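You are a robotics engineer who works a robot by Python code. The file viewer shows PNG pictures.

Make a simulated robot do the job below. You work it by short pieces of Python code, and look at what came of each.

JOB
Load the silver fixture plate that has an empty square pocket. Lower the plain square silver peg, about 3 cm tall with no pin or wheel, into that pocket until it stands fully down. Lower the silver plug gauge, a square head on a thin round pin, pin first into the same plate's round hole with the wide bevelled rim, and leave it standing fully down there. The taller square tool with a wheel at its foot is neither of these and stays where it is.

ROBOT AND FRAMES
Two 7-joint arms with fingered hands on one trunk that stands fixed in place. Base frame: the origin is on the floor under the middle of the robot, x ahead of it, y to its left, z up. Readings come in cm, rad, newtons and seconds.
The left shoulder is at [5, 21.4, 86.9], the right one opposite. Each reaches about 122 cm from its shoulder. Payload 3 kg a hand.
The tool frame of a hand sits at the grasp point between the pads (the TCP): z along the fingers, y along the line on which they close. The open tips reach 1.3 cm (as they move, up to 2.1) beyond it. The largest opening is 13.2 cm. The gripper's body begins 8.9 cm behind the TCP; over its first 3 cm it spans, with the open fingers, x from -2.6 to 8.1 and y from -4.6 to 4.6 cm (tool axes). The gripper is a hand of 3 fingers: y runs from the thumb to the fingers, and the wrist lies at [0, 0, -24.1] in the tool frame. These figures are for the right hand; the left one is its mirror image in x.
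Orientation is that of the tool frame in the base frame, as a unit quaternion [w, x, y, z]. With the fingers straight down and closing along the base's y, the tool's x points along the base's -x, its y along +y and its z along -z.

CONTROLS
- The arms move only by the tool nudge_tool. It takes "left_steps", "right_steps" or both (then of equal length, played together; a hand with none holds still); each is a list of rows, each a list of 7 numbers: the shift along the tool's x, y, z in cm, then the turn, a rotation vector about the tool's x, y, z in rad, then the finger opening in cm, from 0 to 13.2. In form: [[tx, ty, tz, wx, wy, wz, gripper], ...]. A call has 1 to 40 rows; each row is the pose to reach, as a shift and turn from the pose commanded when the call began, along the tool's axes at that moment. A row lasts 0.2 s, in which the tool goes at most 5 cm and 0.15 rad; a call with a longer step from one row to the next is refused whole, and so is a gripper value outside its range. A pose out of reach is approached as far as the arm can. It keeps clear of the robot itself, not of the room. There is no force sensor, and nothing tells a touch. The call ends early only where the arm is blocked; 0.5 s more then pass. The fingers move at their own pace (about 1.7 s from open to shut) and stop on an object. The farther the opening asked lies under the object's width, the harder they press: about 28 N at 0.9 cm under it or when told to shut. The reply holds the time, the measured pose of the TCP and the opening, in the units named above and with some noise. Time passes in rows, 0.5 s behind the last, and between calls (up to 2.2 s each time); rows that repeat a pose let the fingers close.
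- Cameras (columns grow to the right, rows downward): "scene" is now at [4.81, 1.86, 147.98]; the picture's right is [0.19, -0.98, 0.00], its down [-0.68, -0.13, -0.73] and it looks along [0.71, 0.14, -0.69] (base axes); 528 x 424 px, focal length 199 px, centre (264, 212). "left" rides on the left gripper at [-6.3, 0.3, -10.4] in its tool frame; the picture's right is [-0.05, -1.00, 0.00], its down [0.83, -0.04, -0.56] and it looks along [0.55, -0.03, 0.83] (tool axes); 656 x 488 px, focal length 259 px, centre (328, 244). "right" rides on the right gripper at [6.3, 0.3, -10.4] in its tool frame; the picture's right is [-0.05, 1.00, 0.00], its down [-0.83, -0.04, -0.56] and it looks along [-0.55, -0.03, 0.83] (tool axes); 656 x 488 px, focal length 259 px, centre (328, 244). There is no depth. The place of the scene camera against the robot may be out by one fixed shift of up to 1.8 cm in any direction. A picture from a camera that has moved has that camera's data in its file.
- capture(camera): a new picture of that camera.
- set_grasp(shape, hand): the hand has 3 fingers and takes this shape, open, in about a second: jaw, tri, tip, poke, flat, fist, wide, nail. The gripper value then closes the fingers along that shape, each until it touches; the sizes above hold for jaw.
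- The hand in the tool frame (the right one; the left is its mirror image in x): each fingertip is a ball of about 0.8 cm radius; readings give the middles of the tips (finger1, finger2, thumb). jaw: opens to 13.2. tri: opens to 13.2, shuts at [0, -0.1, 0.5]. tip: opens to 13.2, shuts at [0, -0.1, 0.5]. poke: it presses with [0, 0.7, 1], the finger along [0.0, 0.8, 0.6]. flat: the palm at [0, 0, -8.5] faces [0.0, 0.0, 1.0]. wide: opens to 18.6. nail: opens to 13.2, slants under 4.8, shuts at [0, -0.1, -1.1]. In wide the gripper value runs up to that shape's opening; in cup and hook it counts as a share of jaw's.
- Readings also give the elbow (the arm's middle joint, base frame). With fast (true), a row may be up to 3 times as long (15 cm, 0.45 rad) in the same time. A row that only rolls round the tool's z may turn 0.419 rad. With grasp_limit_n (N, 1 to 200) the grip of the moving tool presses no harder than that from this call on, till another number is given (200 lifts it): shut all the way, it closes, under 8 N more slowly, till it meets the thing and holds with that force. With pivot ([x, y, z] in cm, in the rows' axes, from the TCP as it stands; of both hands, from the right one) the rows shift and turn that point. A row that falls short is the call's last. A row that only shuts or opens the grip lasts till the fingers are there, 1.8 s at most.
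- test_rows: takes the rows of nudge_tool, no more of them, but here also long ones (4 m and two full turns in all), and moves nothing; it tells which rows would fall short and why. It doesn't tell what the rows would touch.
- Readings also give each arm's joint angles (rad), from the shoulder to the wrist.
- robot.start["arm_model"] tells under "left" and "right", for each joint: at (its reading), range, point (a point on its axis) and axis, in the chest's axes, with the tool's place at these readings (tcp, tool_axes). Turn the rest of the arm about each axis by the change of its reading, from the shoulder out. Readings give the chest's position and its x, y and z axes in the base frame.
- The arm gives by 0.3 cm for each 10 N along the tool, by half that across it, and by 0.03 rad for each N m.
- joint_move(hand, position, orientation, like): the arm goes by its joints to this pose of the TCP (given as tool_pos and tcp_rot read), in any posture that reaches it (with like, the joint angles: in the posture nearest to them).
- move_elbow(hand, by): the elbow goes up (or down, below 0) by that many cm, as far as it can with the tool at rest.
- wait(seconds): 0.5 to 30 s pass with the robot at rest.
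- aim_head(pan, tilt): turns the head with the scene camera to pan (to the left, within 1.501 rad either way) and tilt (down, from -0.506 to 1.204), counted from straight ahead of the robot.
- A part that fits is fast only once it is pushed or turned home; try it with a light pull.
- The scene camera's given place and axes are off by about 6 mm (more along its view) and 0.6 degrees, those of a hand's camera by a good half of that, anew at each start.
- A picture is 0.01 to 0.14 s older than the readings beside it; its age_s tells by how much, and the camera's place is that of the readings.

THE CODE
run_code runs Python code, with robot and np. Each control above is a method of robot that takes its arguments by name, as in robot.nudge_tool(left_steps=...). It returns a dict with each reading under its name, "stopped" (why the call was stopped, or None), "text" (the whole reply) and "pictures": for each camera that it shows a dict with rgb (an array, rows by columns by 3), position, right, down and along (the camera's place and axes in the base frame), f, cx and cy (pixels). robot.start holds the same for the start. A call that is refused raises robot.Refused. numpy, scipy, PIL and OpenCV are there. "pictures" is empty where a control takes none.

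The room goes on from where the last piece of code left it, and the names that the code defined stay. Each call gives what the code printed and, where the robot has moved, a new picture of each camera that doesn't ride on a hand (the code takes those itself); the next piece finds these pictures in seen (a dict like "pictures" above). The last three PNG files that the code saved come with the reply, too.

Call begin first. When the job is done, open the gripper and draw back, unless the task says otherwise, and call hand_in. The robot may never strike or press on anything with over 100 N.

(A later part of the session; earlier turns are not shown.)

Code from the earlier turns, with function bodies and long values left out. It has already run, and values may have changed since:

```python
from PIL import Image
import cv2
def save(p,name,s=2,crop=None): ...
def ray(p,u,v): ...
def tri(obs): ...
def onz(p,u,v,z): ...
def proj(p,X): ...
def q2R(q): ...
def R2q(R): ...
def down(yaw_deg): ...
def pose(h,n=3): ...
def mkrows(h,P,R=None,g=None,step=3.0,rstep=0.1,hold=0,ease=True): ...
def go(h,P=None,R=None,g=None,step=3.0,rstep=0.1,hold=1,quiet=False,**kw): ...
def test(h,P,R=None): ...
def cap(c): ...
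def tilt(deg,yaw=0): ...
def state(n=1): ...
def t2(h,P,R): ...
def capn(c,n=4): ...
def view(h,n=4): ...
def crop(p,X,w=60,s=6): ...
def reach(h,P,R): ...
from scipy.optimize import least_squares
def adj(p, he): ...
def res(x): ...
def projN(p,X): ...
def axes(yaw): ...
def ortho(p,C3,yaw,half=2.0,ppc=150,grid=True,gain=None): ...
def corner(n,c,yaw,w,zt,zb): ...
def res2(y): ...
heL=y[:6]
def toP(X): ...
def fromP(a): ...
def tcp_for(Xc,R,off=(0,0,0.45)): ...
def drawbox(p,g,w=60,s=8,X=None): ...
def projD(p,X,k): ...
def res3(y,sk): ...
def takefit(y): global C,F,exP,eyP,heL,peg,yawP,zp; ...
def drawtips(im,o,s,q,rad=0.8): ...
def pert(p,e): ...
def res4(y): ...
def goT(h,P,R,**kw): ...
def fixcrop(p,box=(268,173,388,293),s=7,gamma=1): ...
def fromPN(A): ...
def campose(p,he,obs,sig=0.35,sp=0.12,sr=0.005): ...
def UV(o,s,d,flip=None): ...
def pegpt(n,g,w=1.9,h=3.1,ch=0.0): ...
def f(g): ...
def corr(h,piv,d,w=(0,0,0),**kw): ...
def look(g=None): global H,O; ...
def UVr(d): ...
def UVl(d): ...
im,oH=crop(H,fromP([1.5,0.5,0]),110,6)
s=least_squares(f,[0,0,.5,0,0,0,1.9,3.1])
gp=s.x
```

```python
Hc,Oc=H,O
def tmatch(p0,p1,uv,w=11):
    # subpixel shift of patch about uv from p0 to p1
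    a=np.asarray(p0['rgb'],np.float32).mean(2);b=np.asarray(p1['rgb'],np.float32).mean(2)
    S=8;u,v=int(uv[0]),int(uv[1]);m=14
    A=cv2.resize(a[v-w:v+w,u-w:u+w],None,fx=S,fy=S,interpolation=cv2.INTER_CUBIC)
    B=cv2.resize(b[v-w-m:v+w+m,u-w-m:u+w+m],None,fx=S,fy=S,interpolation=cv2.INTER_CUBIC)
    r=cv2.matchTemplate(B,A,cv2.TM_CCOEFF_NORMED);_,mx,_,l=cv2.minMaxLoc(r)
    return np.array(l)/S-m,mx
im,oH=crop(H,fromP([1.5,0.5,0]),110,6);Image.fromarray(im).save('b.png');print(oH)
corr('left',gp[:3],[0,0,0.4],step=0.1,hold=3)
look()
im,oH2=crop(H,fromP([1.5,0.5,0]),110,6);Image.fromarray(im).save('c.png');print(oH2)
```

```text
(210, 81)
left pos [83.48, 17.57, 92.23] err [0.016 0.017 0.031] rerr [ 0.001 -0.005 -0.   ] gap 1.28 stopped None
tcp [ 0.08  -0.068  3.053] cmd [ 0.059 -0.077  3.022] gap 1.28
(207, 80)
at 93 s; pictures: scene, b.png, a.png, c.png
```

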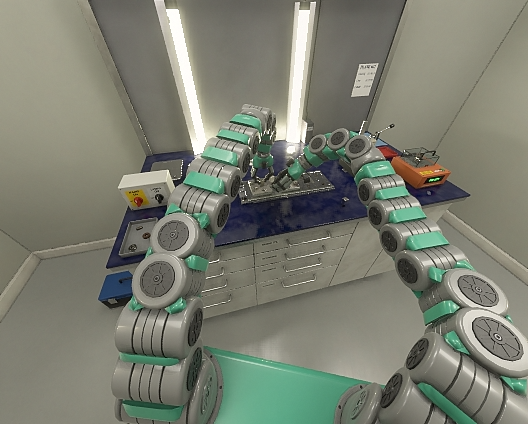

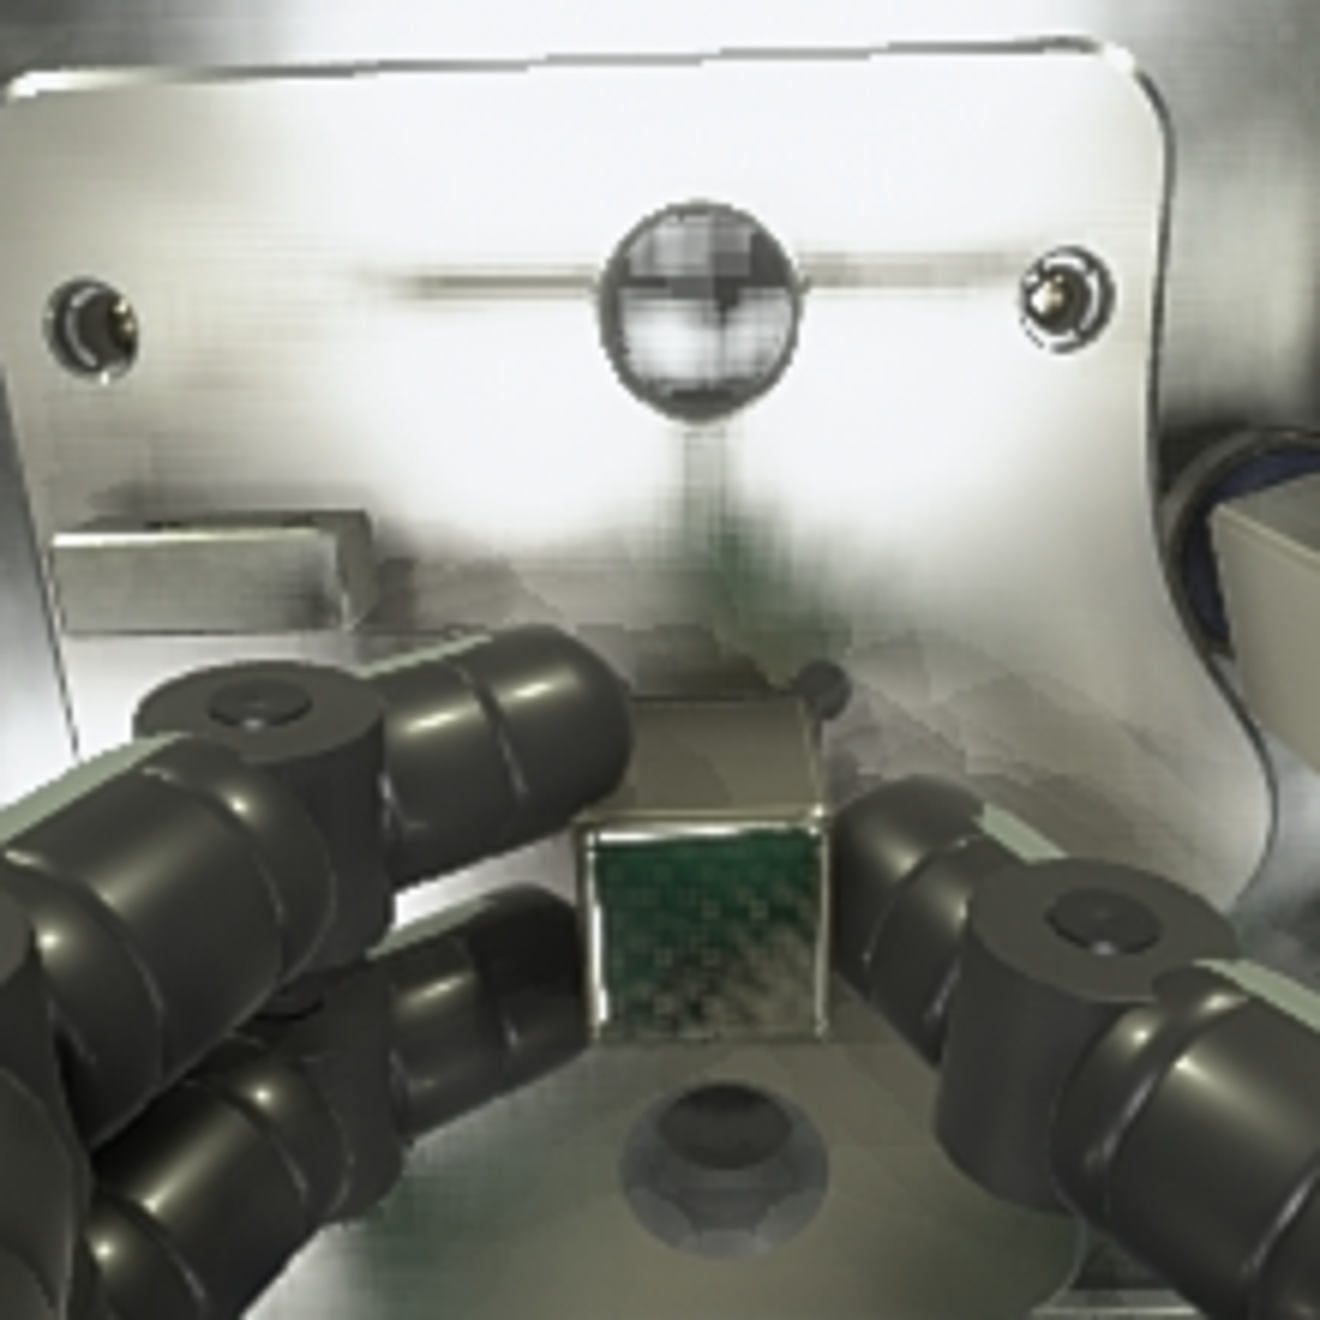

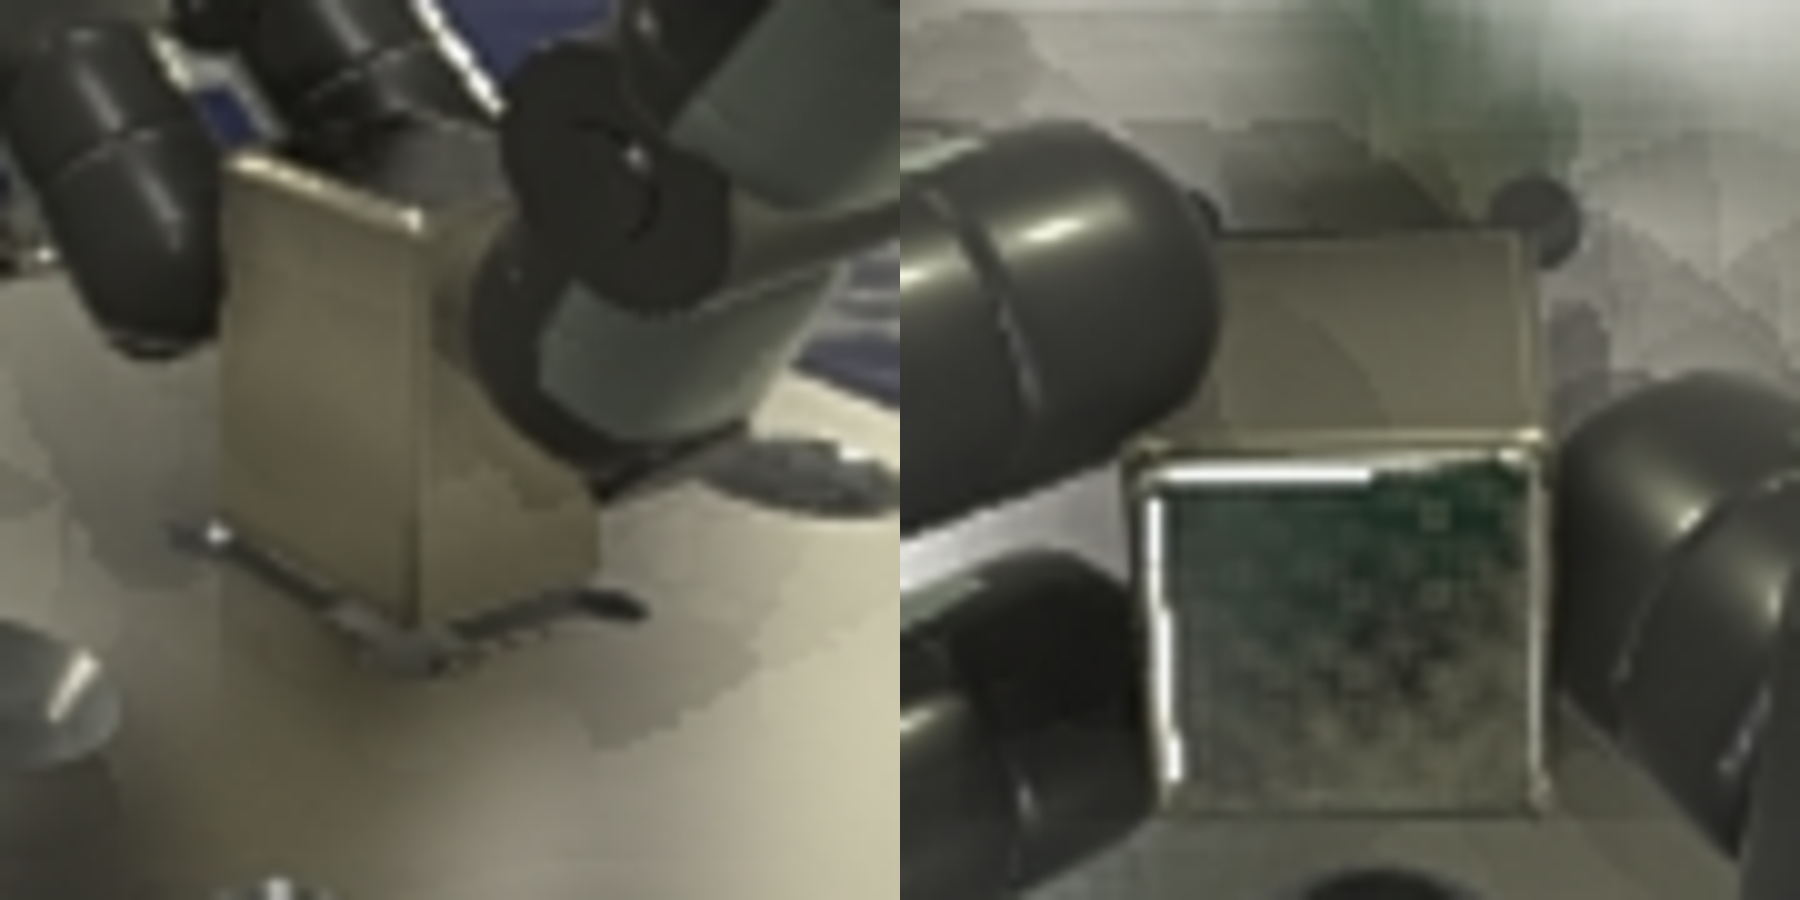

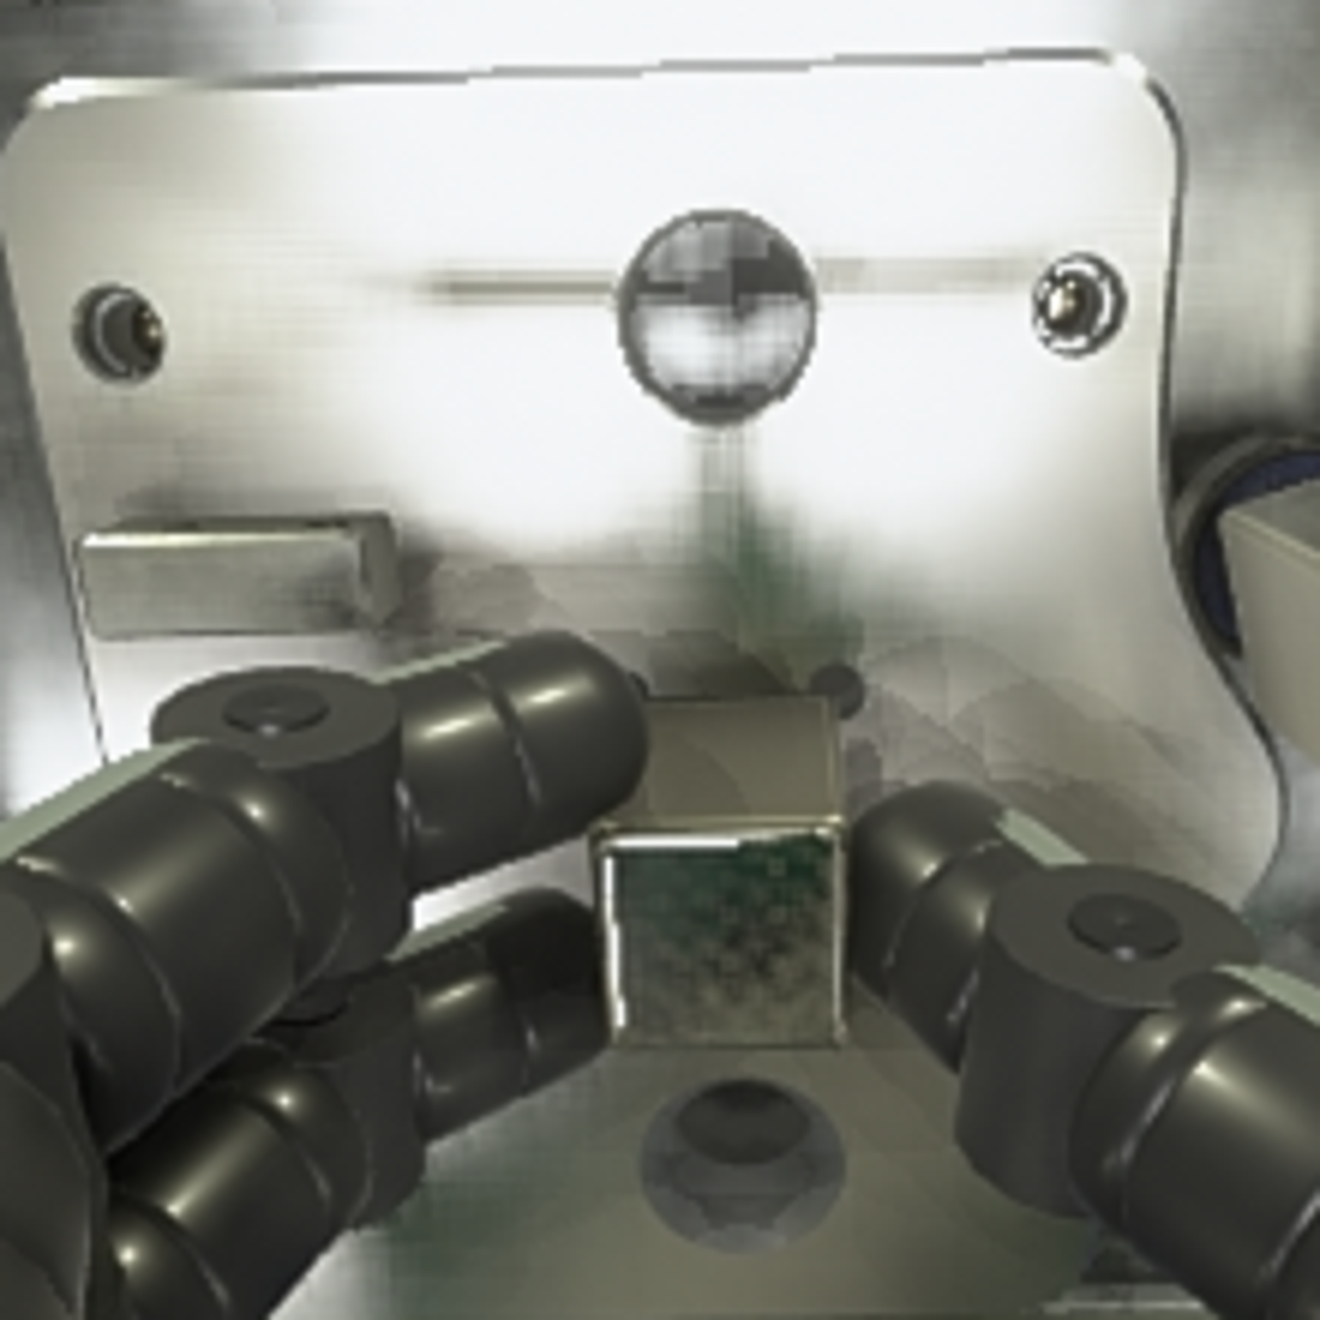

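```python
qH=campose(Hc,heL,UV(oH,6,{'FR':(823,691),'h2':(700,312),'bFL':(92,329),'bFR':(1066,299),'h1':(724,1170)}),sp=0.1,sr=0.003)
oa=UVl({'bFR':(1517,240),'tFL':(1122,438),'tFR':(1558,420),'tNR':(1555,818),'tNL':(1148,822)})
ob=UVr({'bNR':(397,650),'bFR':(588,595),'bNL':(207,540),'tNR':(418,247),'tNL':(225,177)})
s=least_squares(f,[0,0,.5,0,0,0,1.9,3.1]);print(s.x,np.degrees(s.x[3:6]),s.fun*0.5);print('cam',toP(qH['position']))
qH=campose(H,heL,UV(oH2,6,{'FR':(837,691),'h2':(717,318),'bFL':(119,333),'bFR':(1079,305),'h1':(742,1167)}),sp=0.1,sr=0.003)
oa=UVl({'bFR':(1530,230),'tFL':(1118,440),'tFR':(1555,424),'tNR':(1555,815),'tNL':(1150,820)})
ob=UVr({'bNR':(415,634),'bFR':(601,578),'bNL':(217,524),'tNR':(418,230),'tNL':(225,163)})
s=least_squares(f,[0,0,.5,0,0,0,1.9,3.1]);gp=s.x;print(gp,np.degrees(gp[3:6]),s.fun*0.5);print('cam',toP(qH['position']))
```

```text
cam [-0.001  0.    -0.001  0.04  -0.067 -0.008] res [-0.195 -0.211 -0.003  0.059  0.087 -0.079  0.061  0.066  0.1    0.173]
[-0.007  0.06   0.019  0.003 -0.011  0.002  1.923  3.078] [ 0.165 -0.639  0.121] [ 0.267  0.093 -0.135 -0.141 -0.127  0.513  0.001 -0.524  0.012  0.034
 -0.025 -0.013 -0.043 -0.135  0.11   0.095 -0.336 -0.411  0.29   0.598
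  0.048 -0.186]
cam [ 4.556 -0.201 13.996]
cam [ 0.001 -0.     0.001 -0.066  0.071 -0.124] res [ 0.081 -0.091  0.053  0.01  -0.051  0.121 -0.065  0.075 -0.082 -0.173]
[ 0.03  -0.009  0.178 -0.017 -0.029  0.009  1.933  3.067] [-0.96  -1.64   0.532] [-0.002  0.202  0.05  -0.16  -0.051  0.323  0.03  -0.344 -0.039 -0.049
  0.314  0.007 -0.213  0.272  0.106 -0.381 -0.554 -0.246  0.398  0.478
 -0.279 -0.477]
cam [ 4.603 -0.234 14.196]
at 93 s; pictures: none, as the robot has not moved
```

```python
corr('left',gp[:3],[-0.025,-0.03,-0.08],[0.013,0.022,-0.006],step=0.05,rstep=0.008,hold=3)
look()
im,oH2=crop(H,fromP([1.5,0.5,0]),110,6);Image.fromarray(im).save('c.png');print(oH2)
```

```text
left pos [83.53, 17.66, 92.18] err [0.004 0.153 0.063] rerr [-0.005 -0.002  0.006] gap 1.28 stopped None
tcp [ 0.154 -0.003  3.003] cmd [ 0.096 -0.144  2.94 ] gap 1.28
(208, 82)
at 95 s; pictures: scene, a.png, c.png
```

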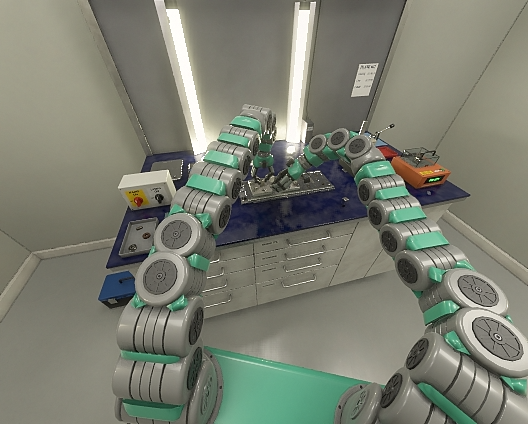

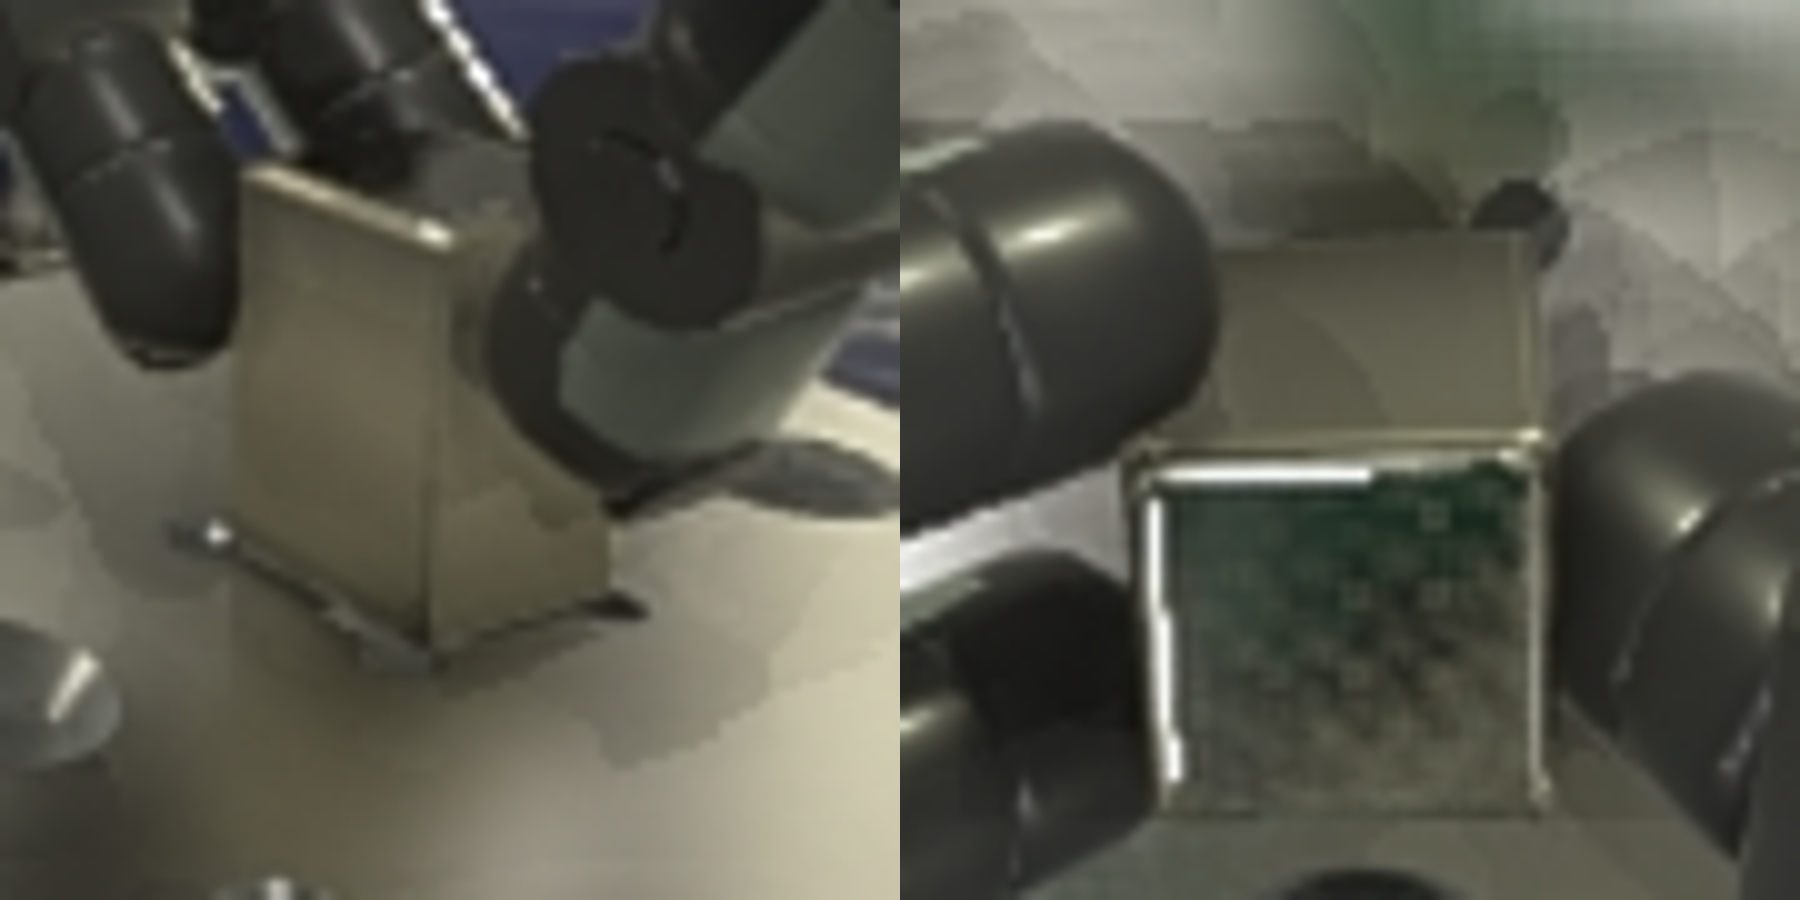

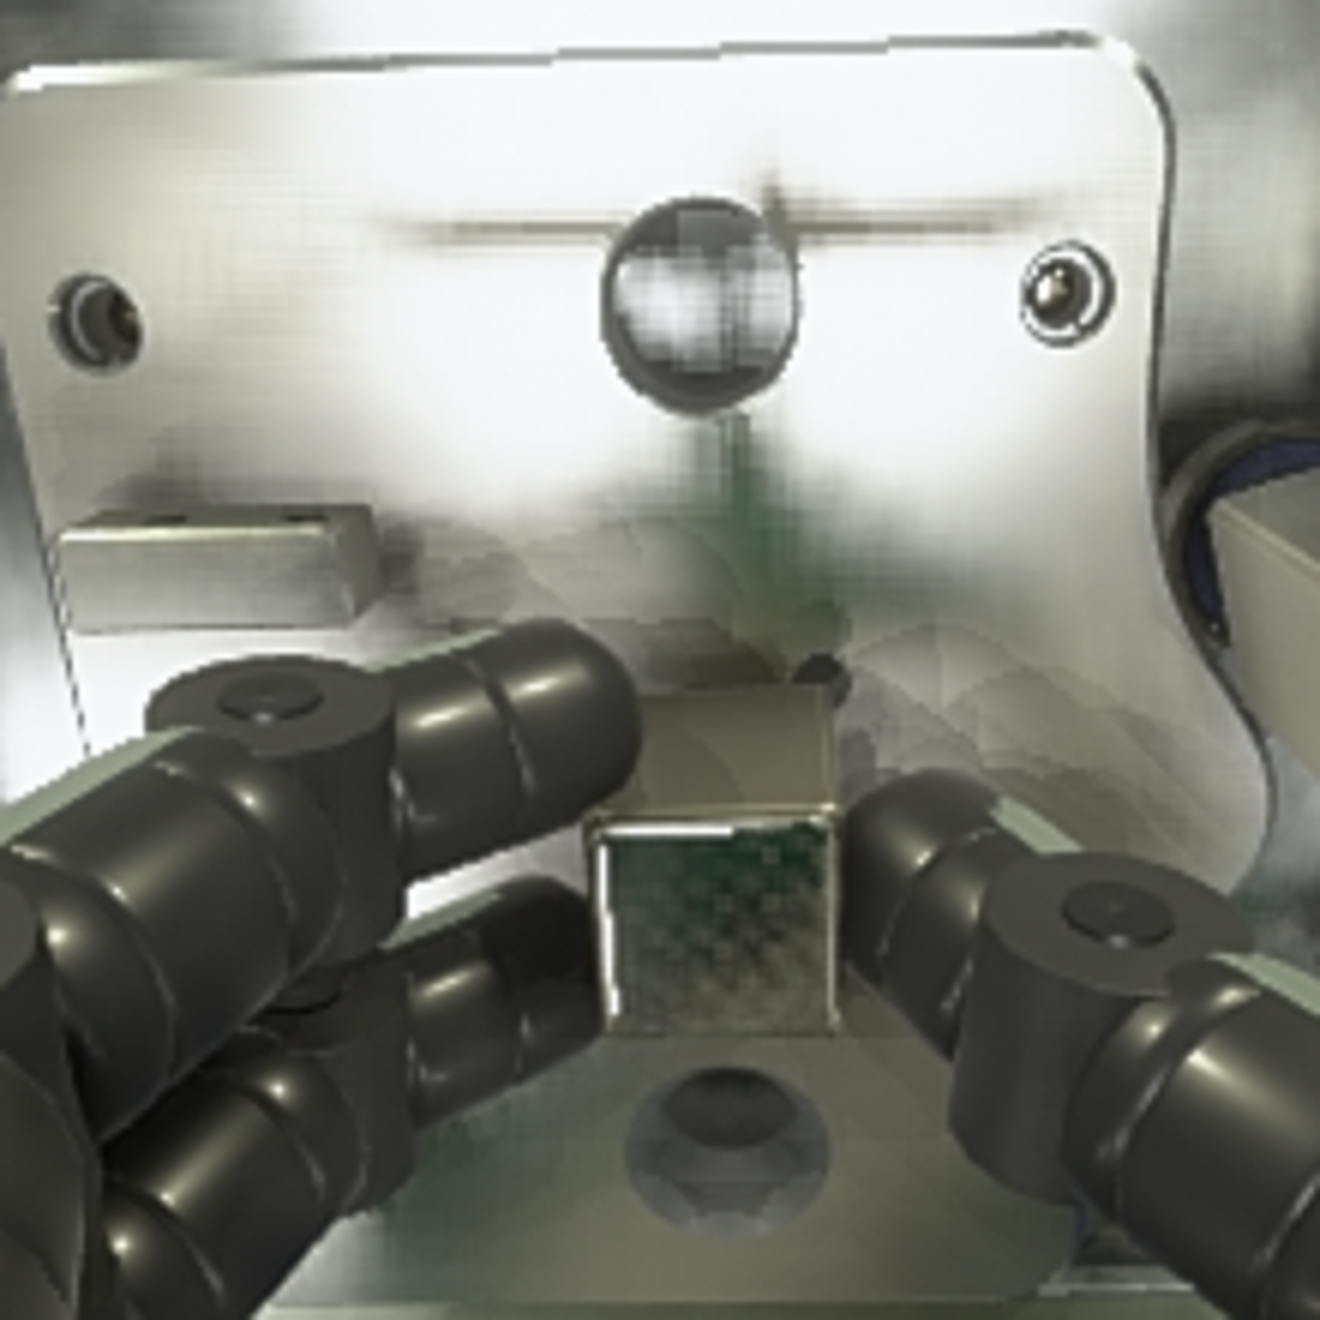

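```python
qH=campose(H,heL,UV(oH2,6,{'FR':(823,682),'h2':(701,305),'bFL':(96,323),'bFR':(1067,293),'h1':(728,1151)}),sp=0.1,sr=0.003)
ob=UVr({'bNR':(429,652),'bFR':(611,594),'bNL':(229,538),'tNR':(444,244),'tNL':(243,175)})
s=least_squares(f,[0,0,.5,0,0,0,1.9,3.1]);gp=s.x;print(gp,np.degrees(gp[3:6]),s.fun*0.5);print('cam',toP(qH['position']))
print(H['r']['left_joint angles'],Hc['r']['left_joint angles'])
```

```text
cam [-0.     0.     0.001 -0.061 -0.105 -0.032] res [ 0.029 -0.23  -0.088  0.208  0.044 -0.035 -0.006  0.002  0.09   0.098]
[ 0.037 -0.11   0.093 -0.014 -0.008  0.014  1.93   3.065] [-0.813 -0.465  0.817] [ 0.207 -0.113  0.06  -0.002 -0.173  0.312  0.163 -0.54   0.236 -0.132
  0.453  0.306 -0.341  0.014  0.292 -0.295 -0.039 -0.132  0.428  0.561
 -0.236 -0.135]
cam [ 4.964 -0.433 13.996]
[0.093, 0.382, -0.115, 0.072, 0.01, 0.532, 2.037] [0.094, 0.367, -0.119, 0.099, 0.016, 0.501, 2.04]
at 95 s; pictures: none, as the robot has not moved
```

```python
corr('left',gp[:3],[-0.035,0.09,0],step=0.04,hold=3)
look()
im,oH2=crop(H,fromP([1.5,0.5,0]),110,6);Image.fromarray(im).save('c.png');print(oH2)
```

```text
left pos [83.4, 17.63, 92.24] err [-0.057  0.055  0.123] rerr [-0.007 -0.004  0.006] gap 1.43 stopped None
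tcp [0.032 0.019 3.063] cmd [ 0.061 -0.054  2.94 ] gap 1.43
(208, 78)
at 98 s; pictures: scene, a.png, c.png
```

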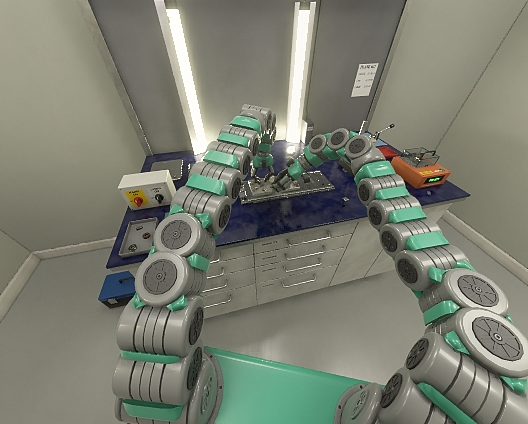

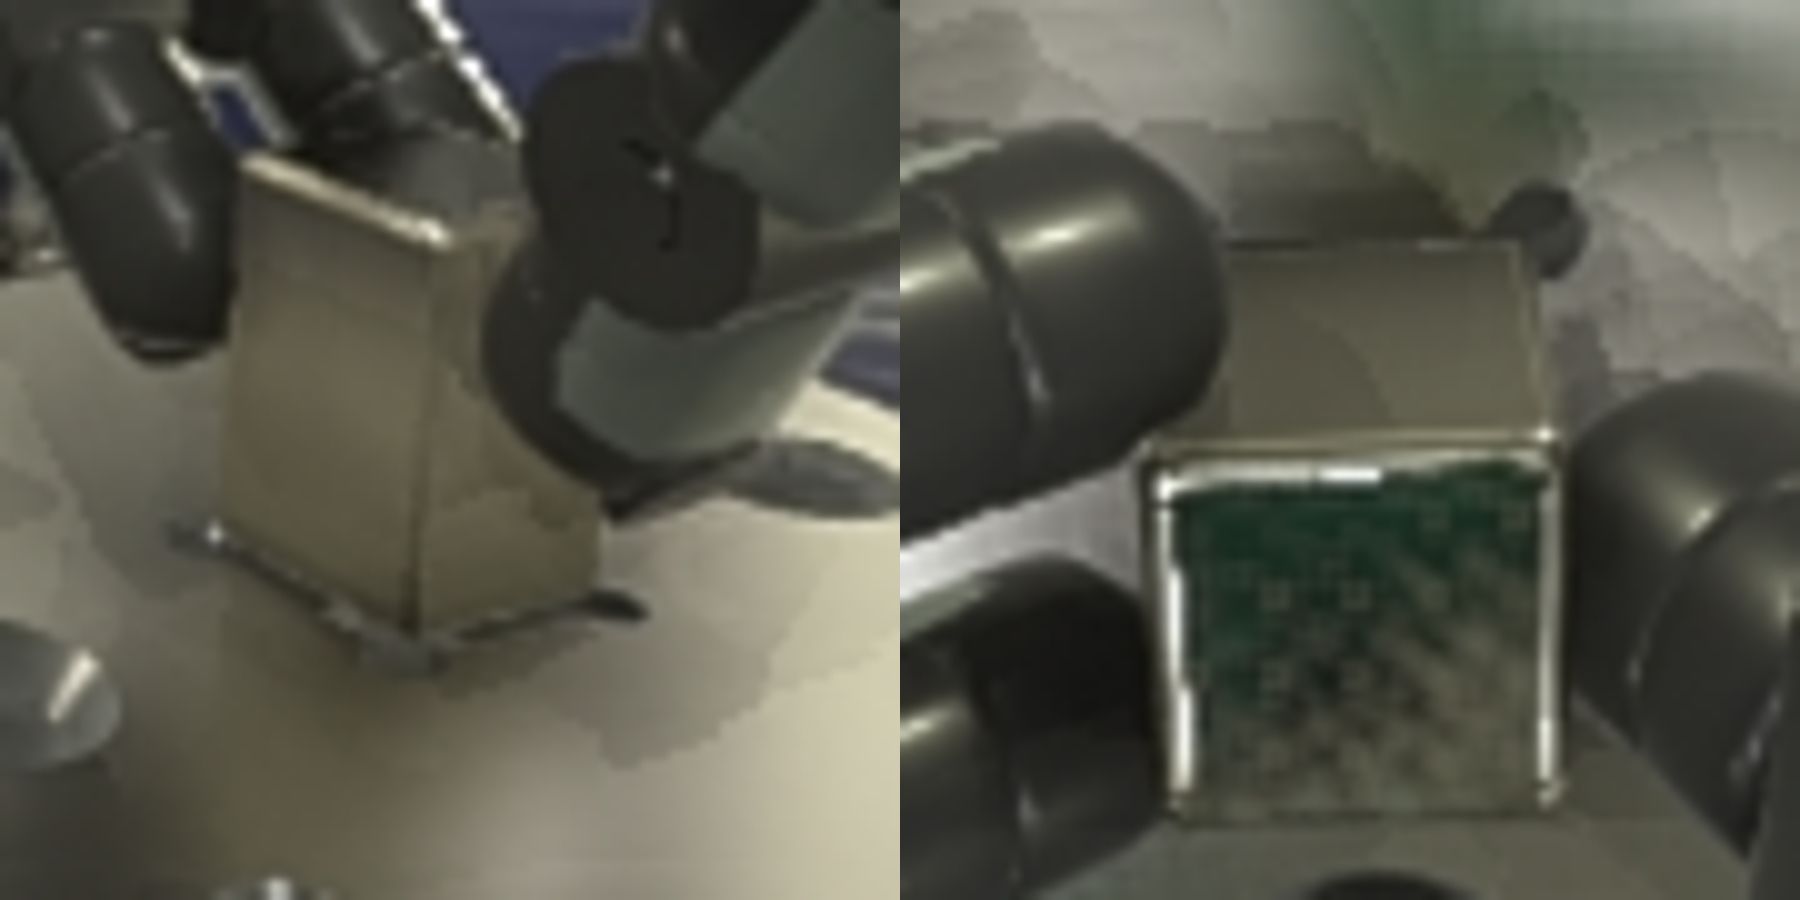

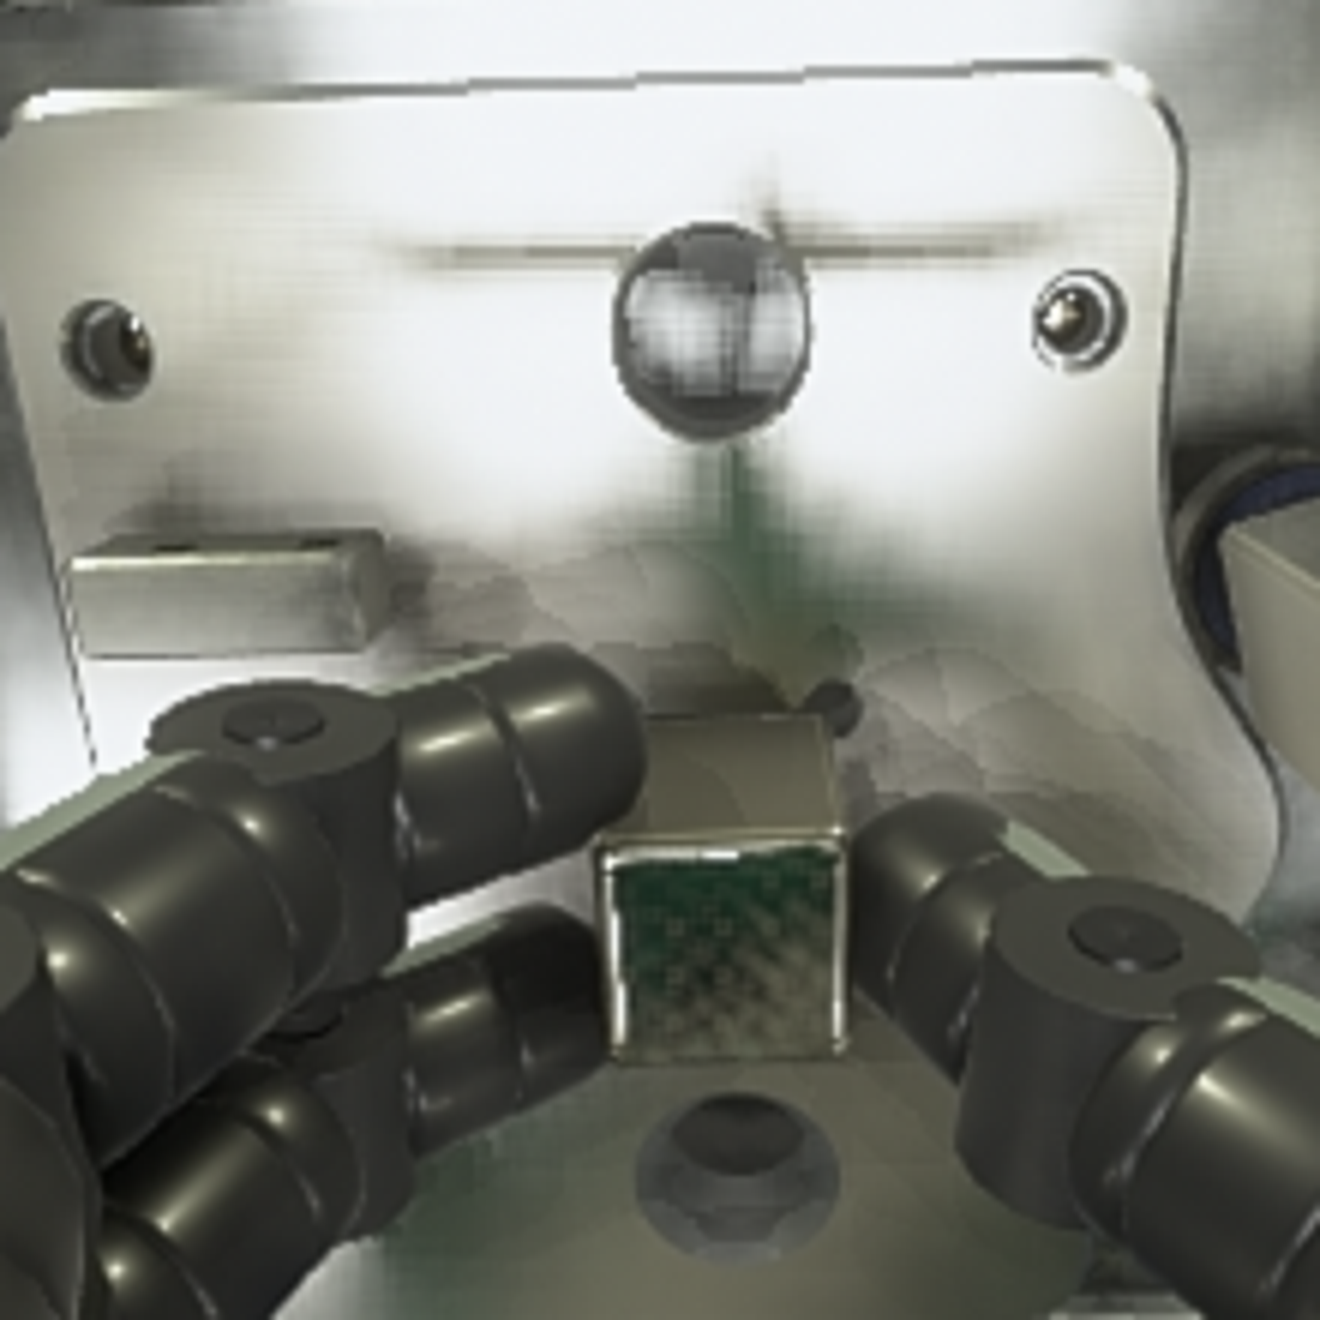

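```python
corr('left',gp[:3],[0,-0.035,-0.25],step=0.05,hold=2)
look()
```

```text
left pos [83.4, 17.67, 92.01] err [-0.071  0.127  0.143] rerr [-0.007 -0.004  0.006] gap 1.43 stopped None
tcp [0.049 0.056 2.833] cmd [ 0.061 -0.089  2.69 ] gap 1.38
at 101 s; pictures: scene, a.png
```

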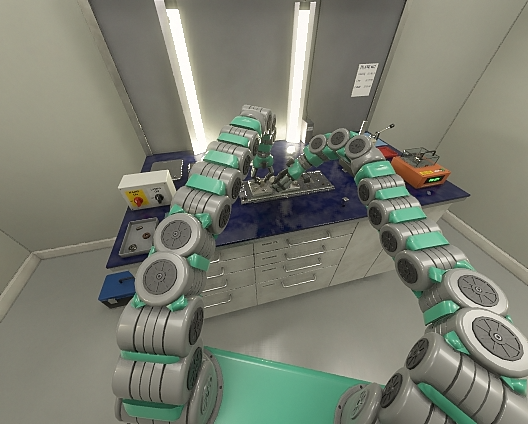

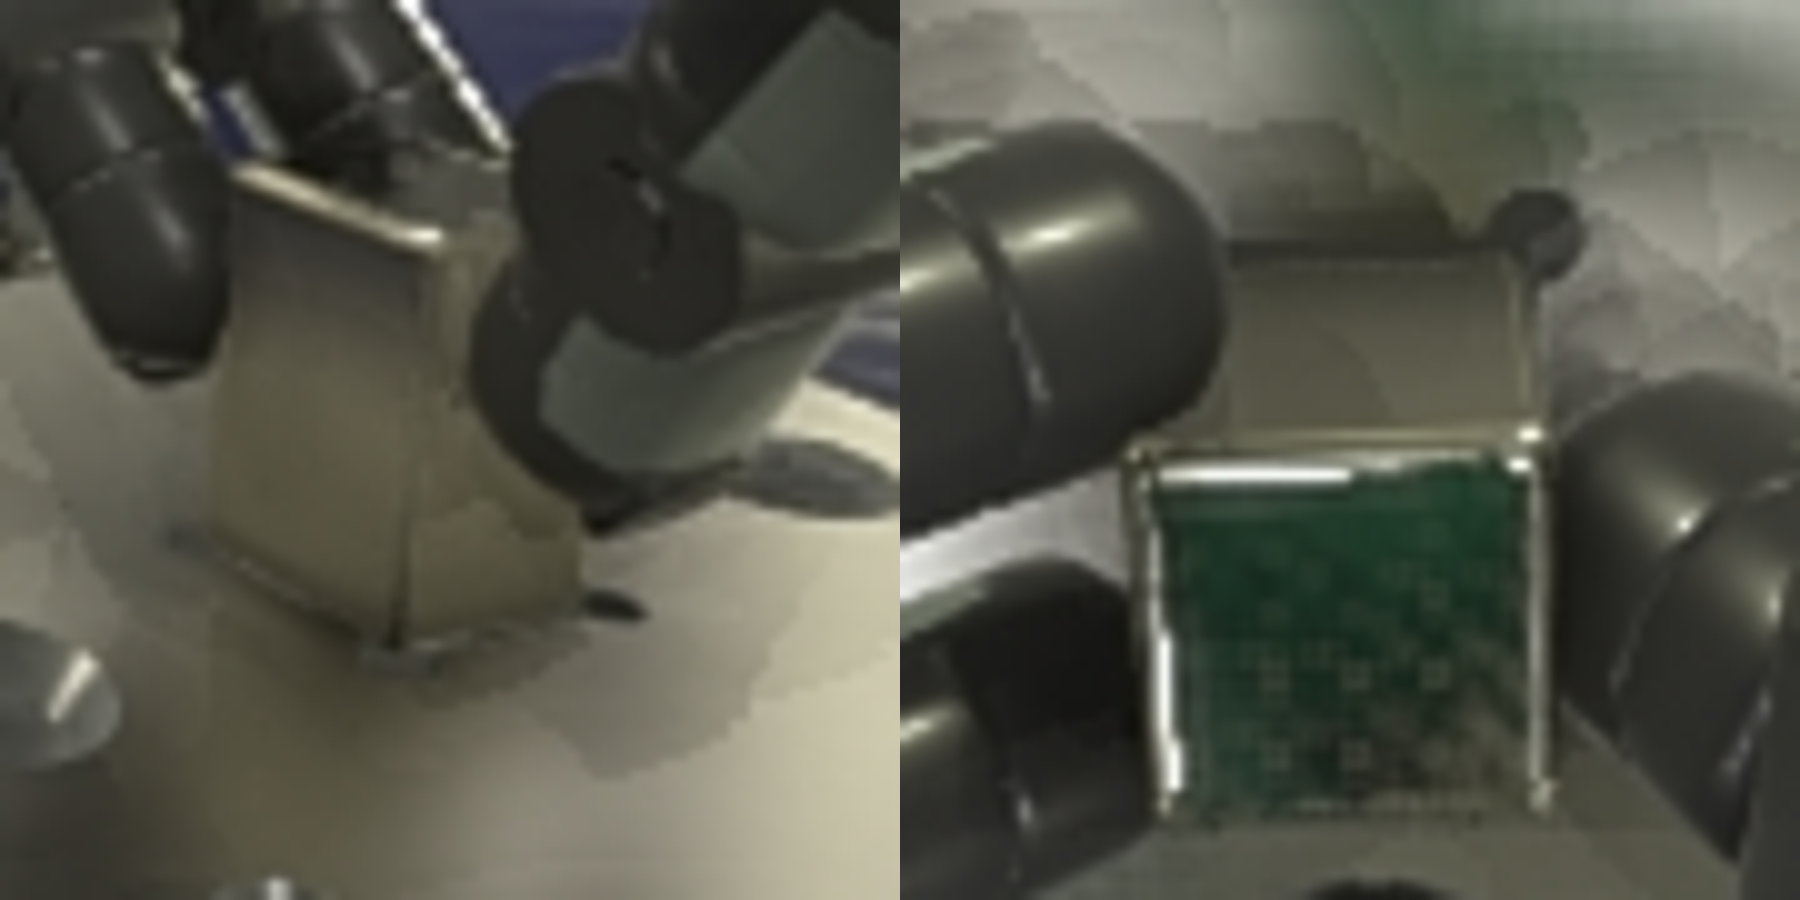

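```python
corr('left',gp[:3],[0.08,-0.08,0],step=0.025,hold=2)
look()
```

```text
left pos [83.43, 17.66, 91.99] err [-0.147  0.157  0.123] rerr [-0.003  0.     0.006] gap 1.37 stopped None
tcp [0.063 0.038 2.813] cmd [ 0.141 -0.169  2.69 ] gap 1.37
at 103 s; pictures: scene, a.png
```

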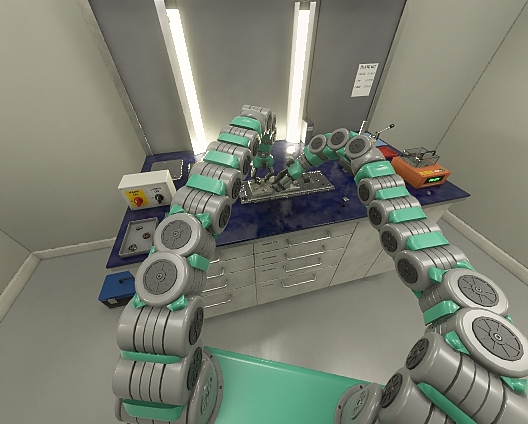

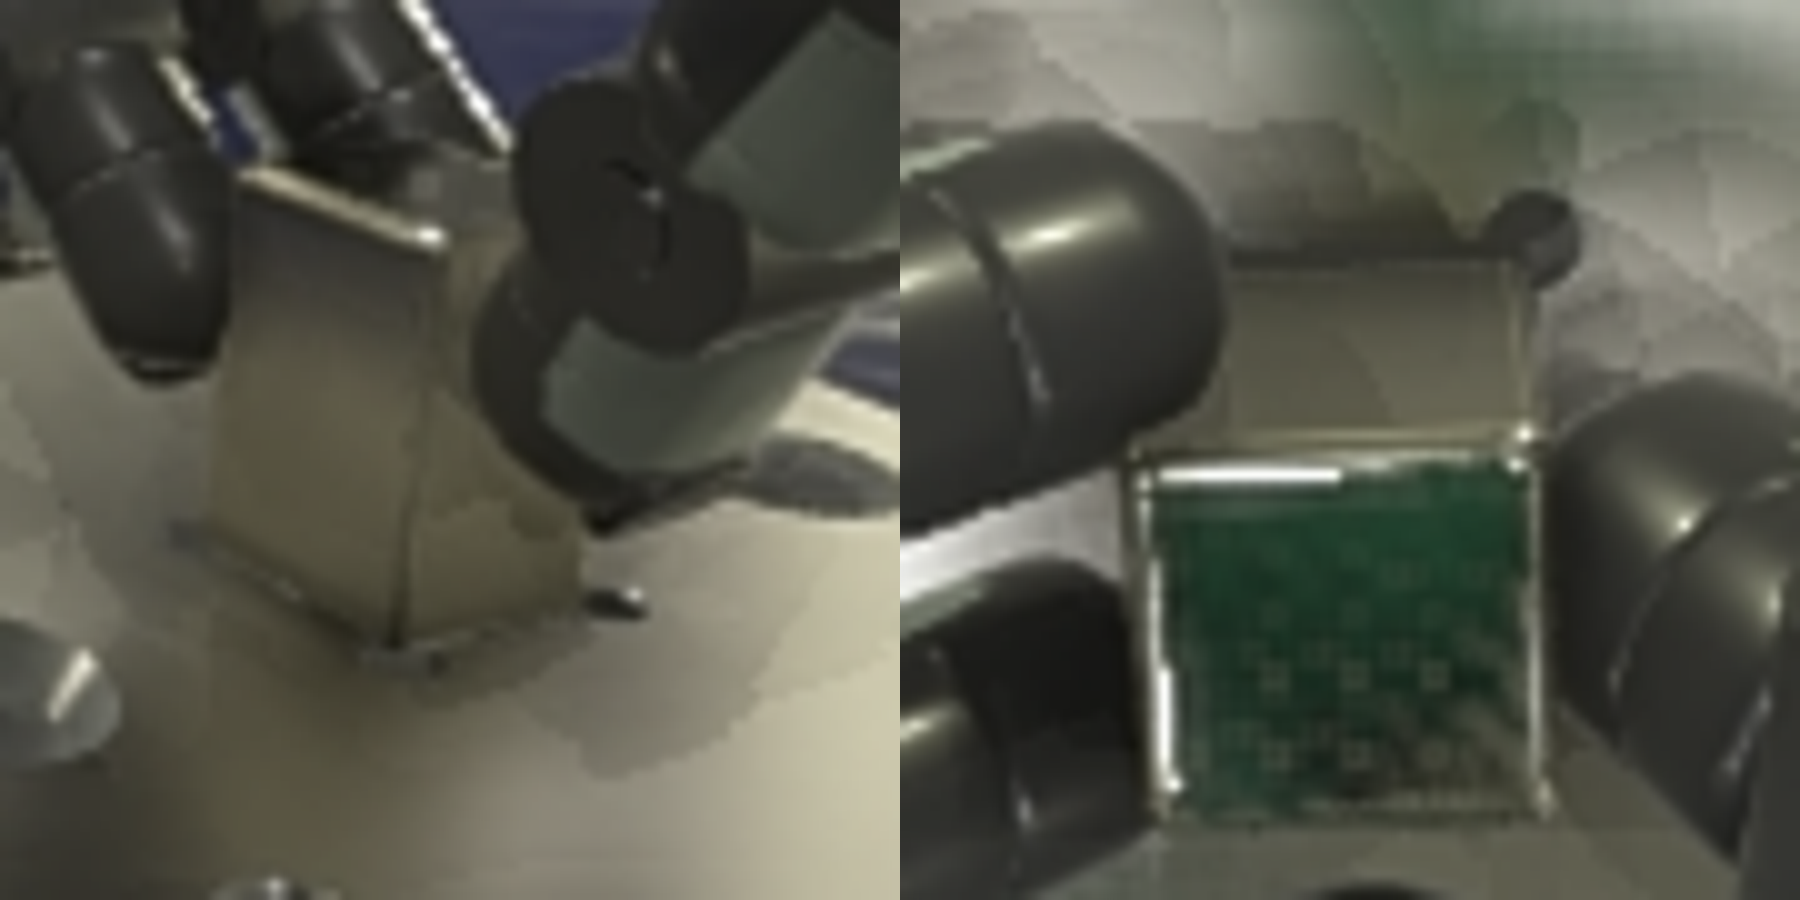

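```python
corr('left',gp[:3],[0,0,0.25],step=0.06,hold=1)
look();Image.open('a.png').save('b.png')
corr('left',gp[:3],[0,0,-0.27],step=0.05,hold=2)
look()
```

```text
left pos [83.52, 17.68, 92.3] err [-0.057  0.177  0.183] rerr [-0.003 -0.004  0.006] gap 1.25 stopped None
tcp [0.157 0.029 3.113] cmd [ 0.141 -0.169  2.94 ] gap 1.25
left pos [83.48, 17.5, 92.01] err [-0.097 -0.003  0.163] rerr [-0.002 -0.004  0.004] gap 1.31 stopped None
tcp [ 0.052 -0.132  2.833] cmd [ 0.141 -0.169  2.67 ] gap 1.31
at 108 s; pictures: scene, b.png, a.png
```

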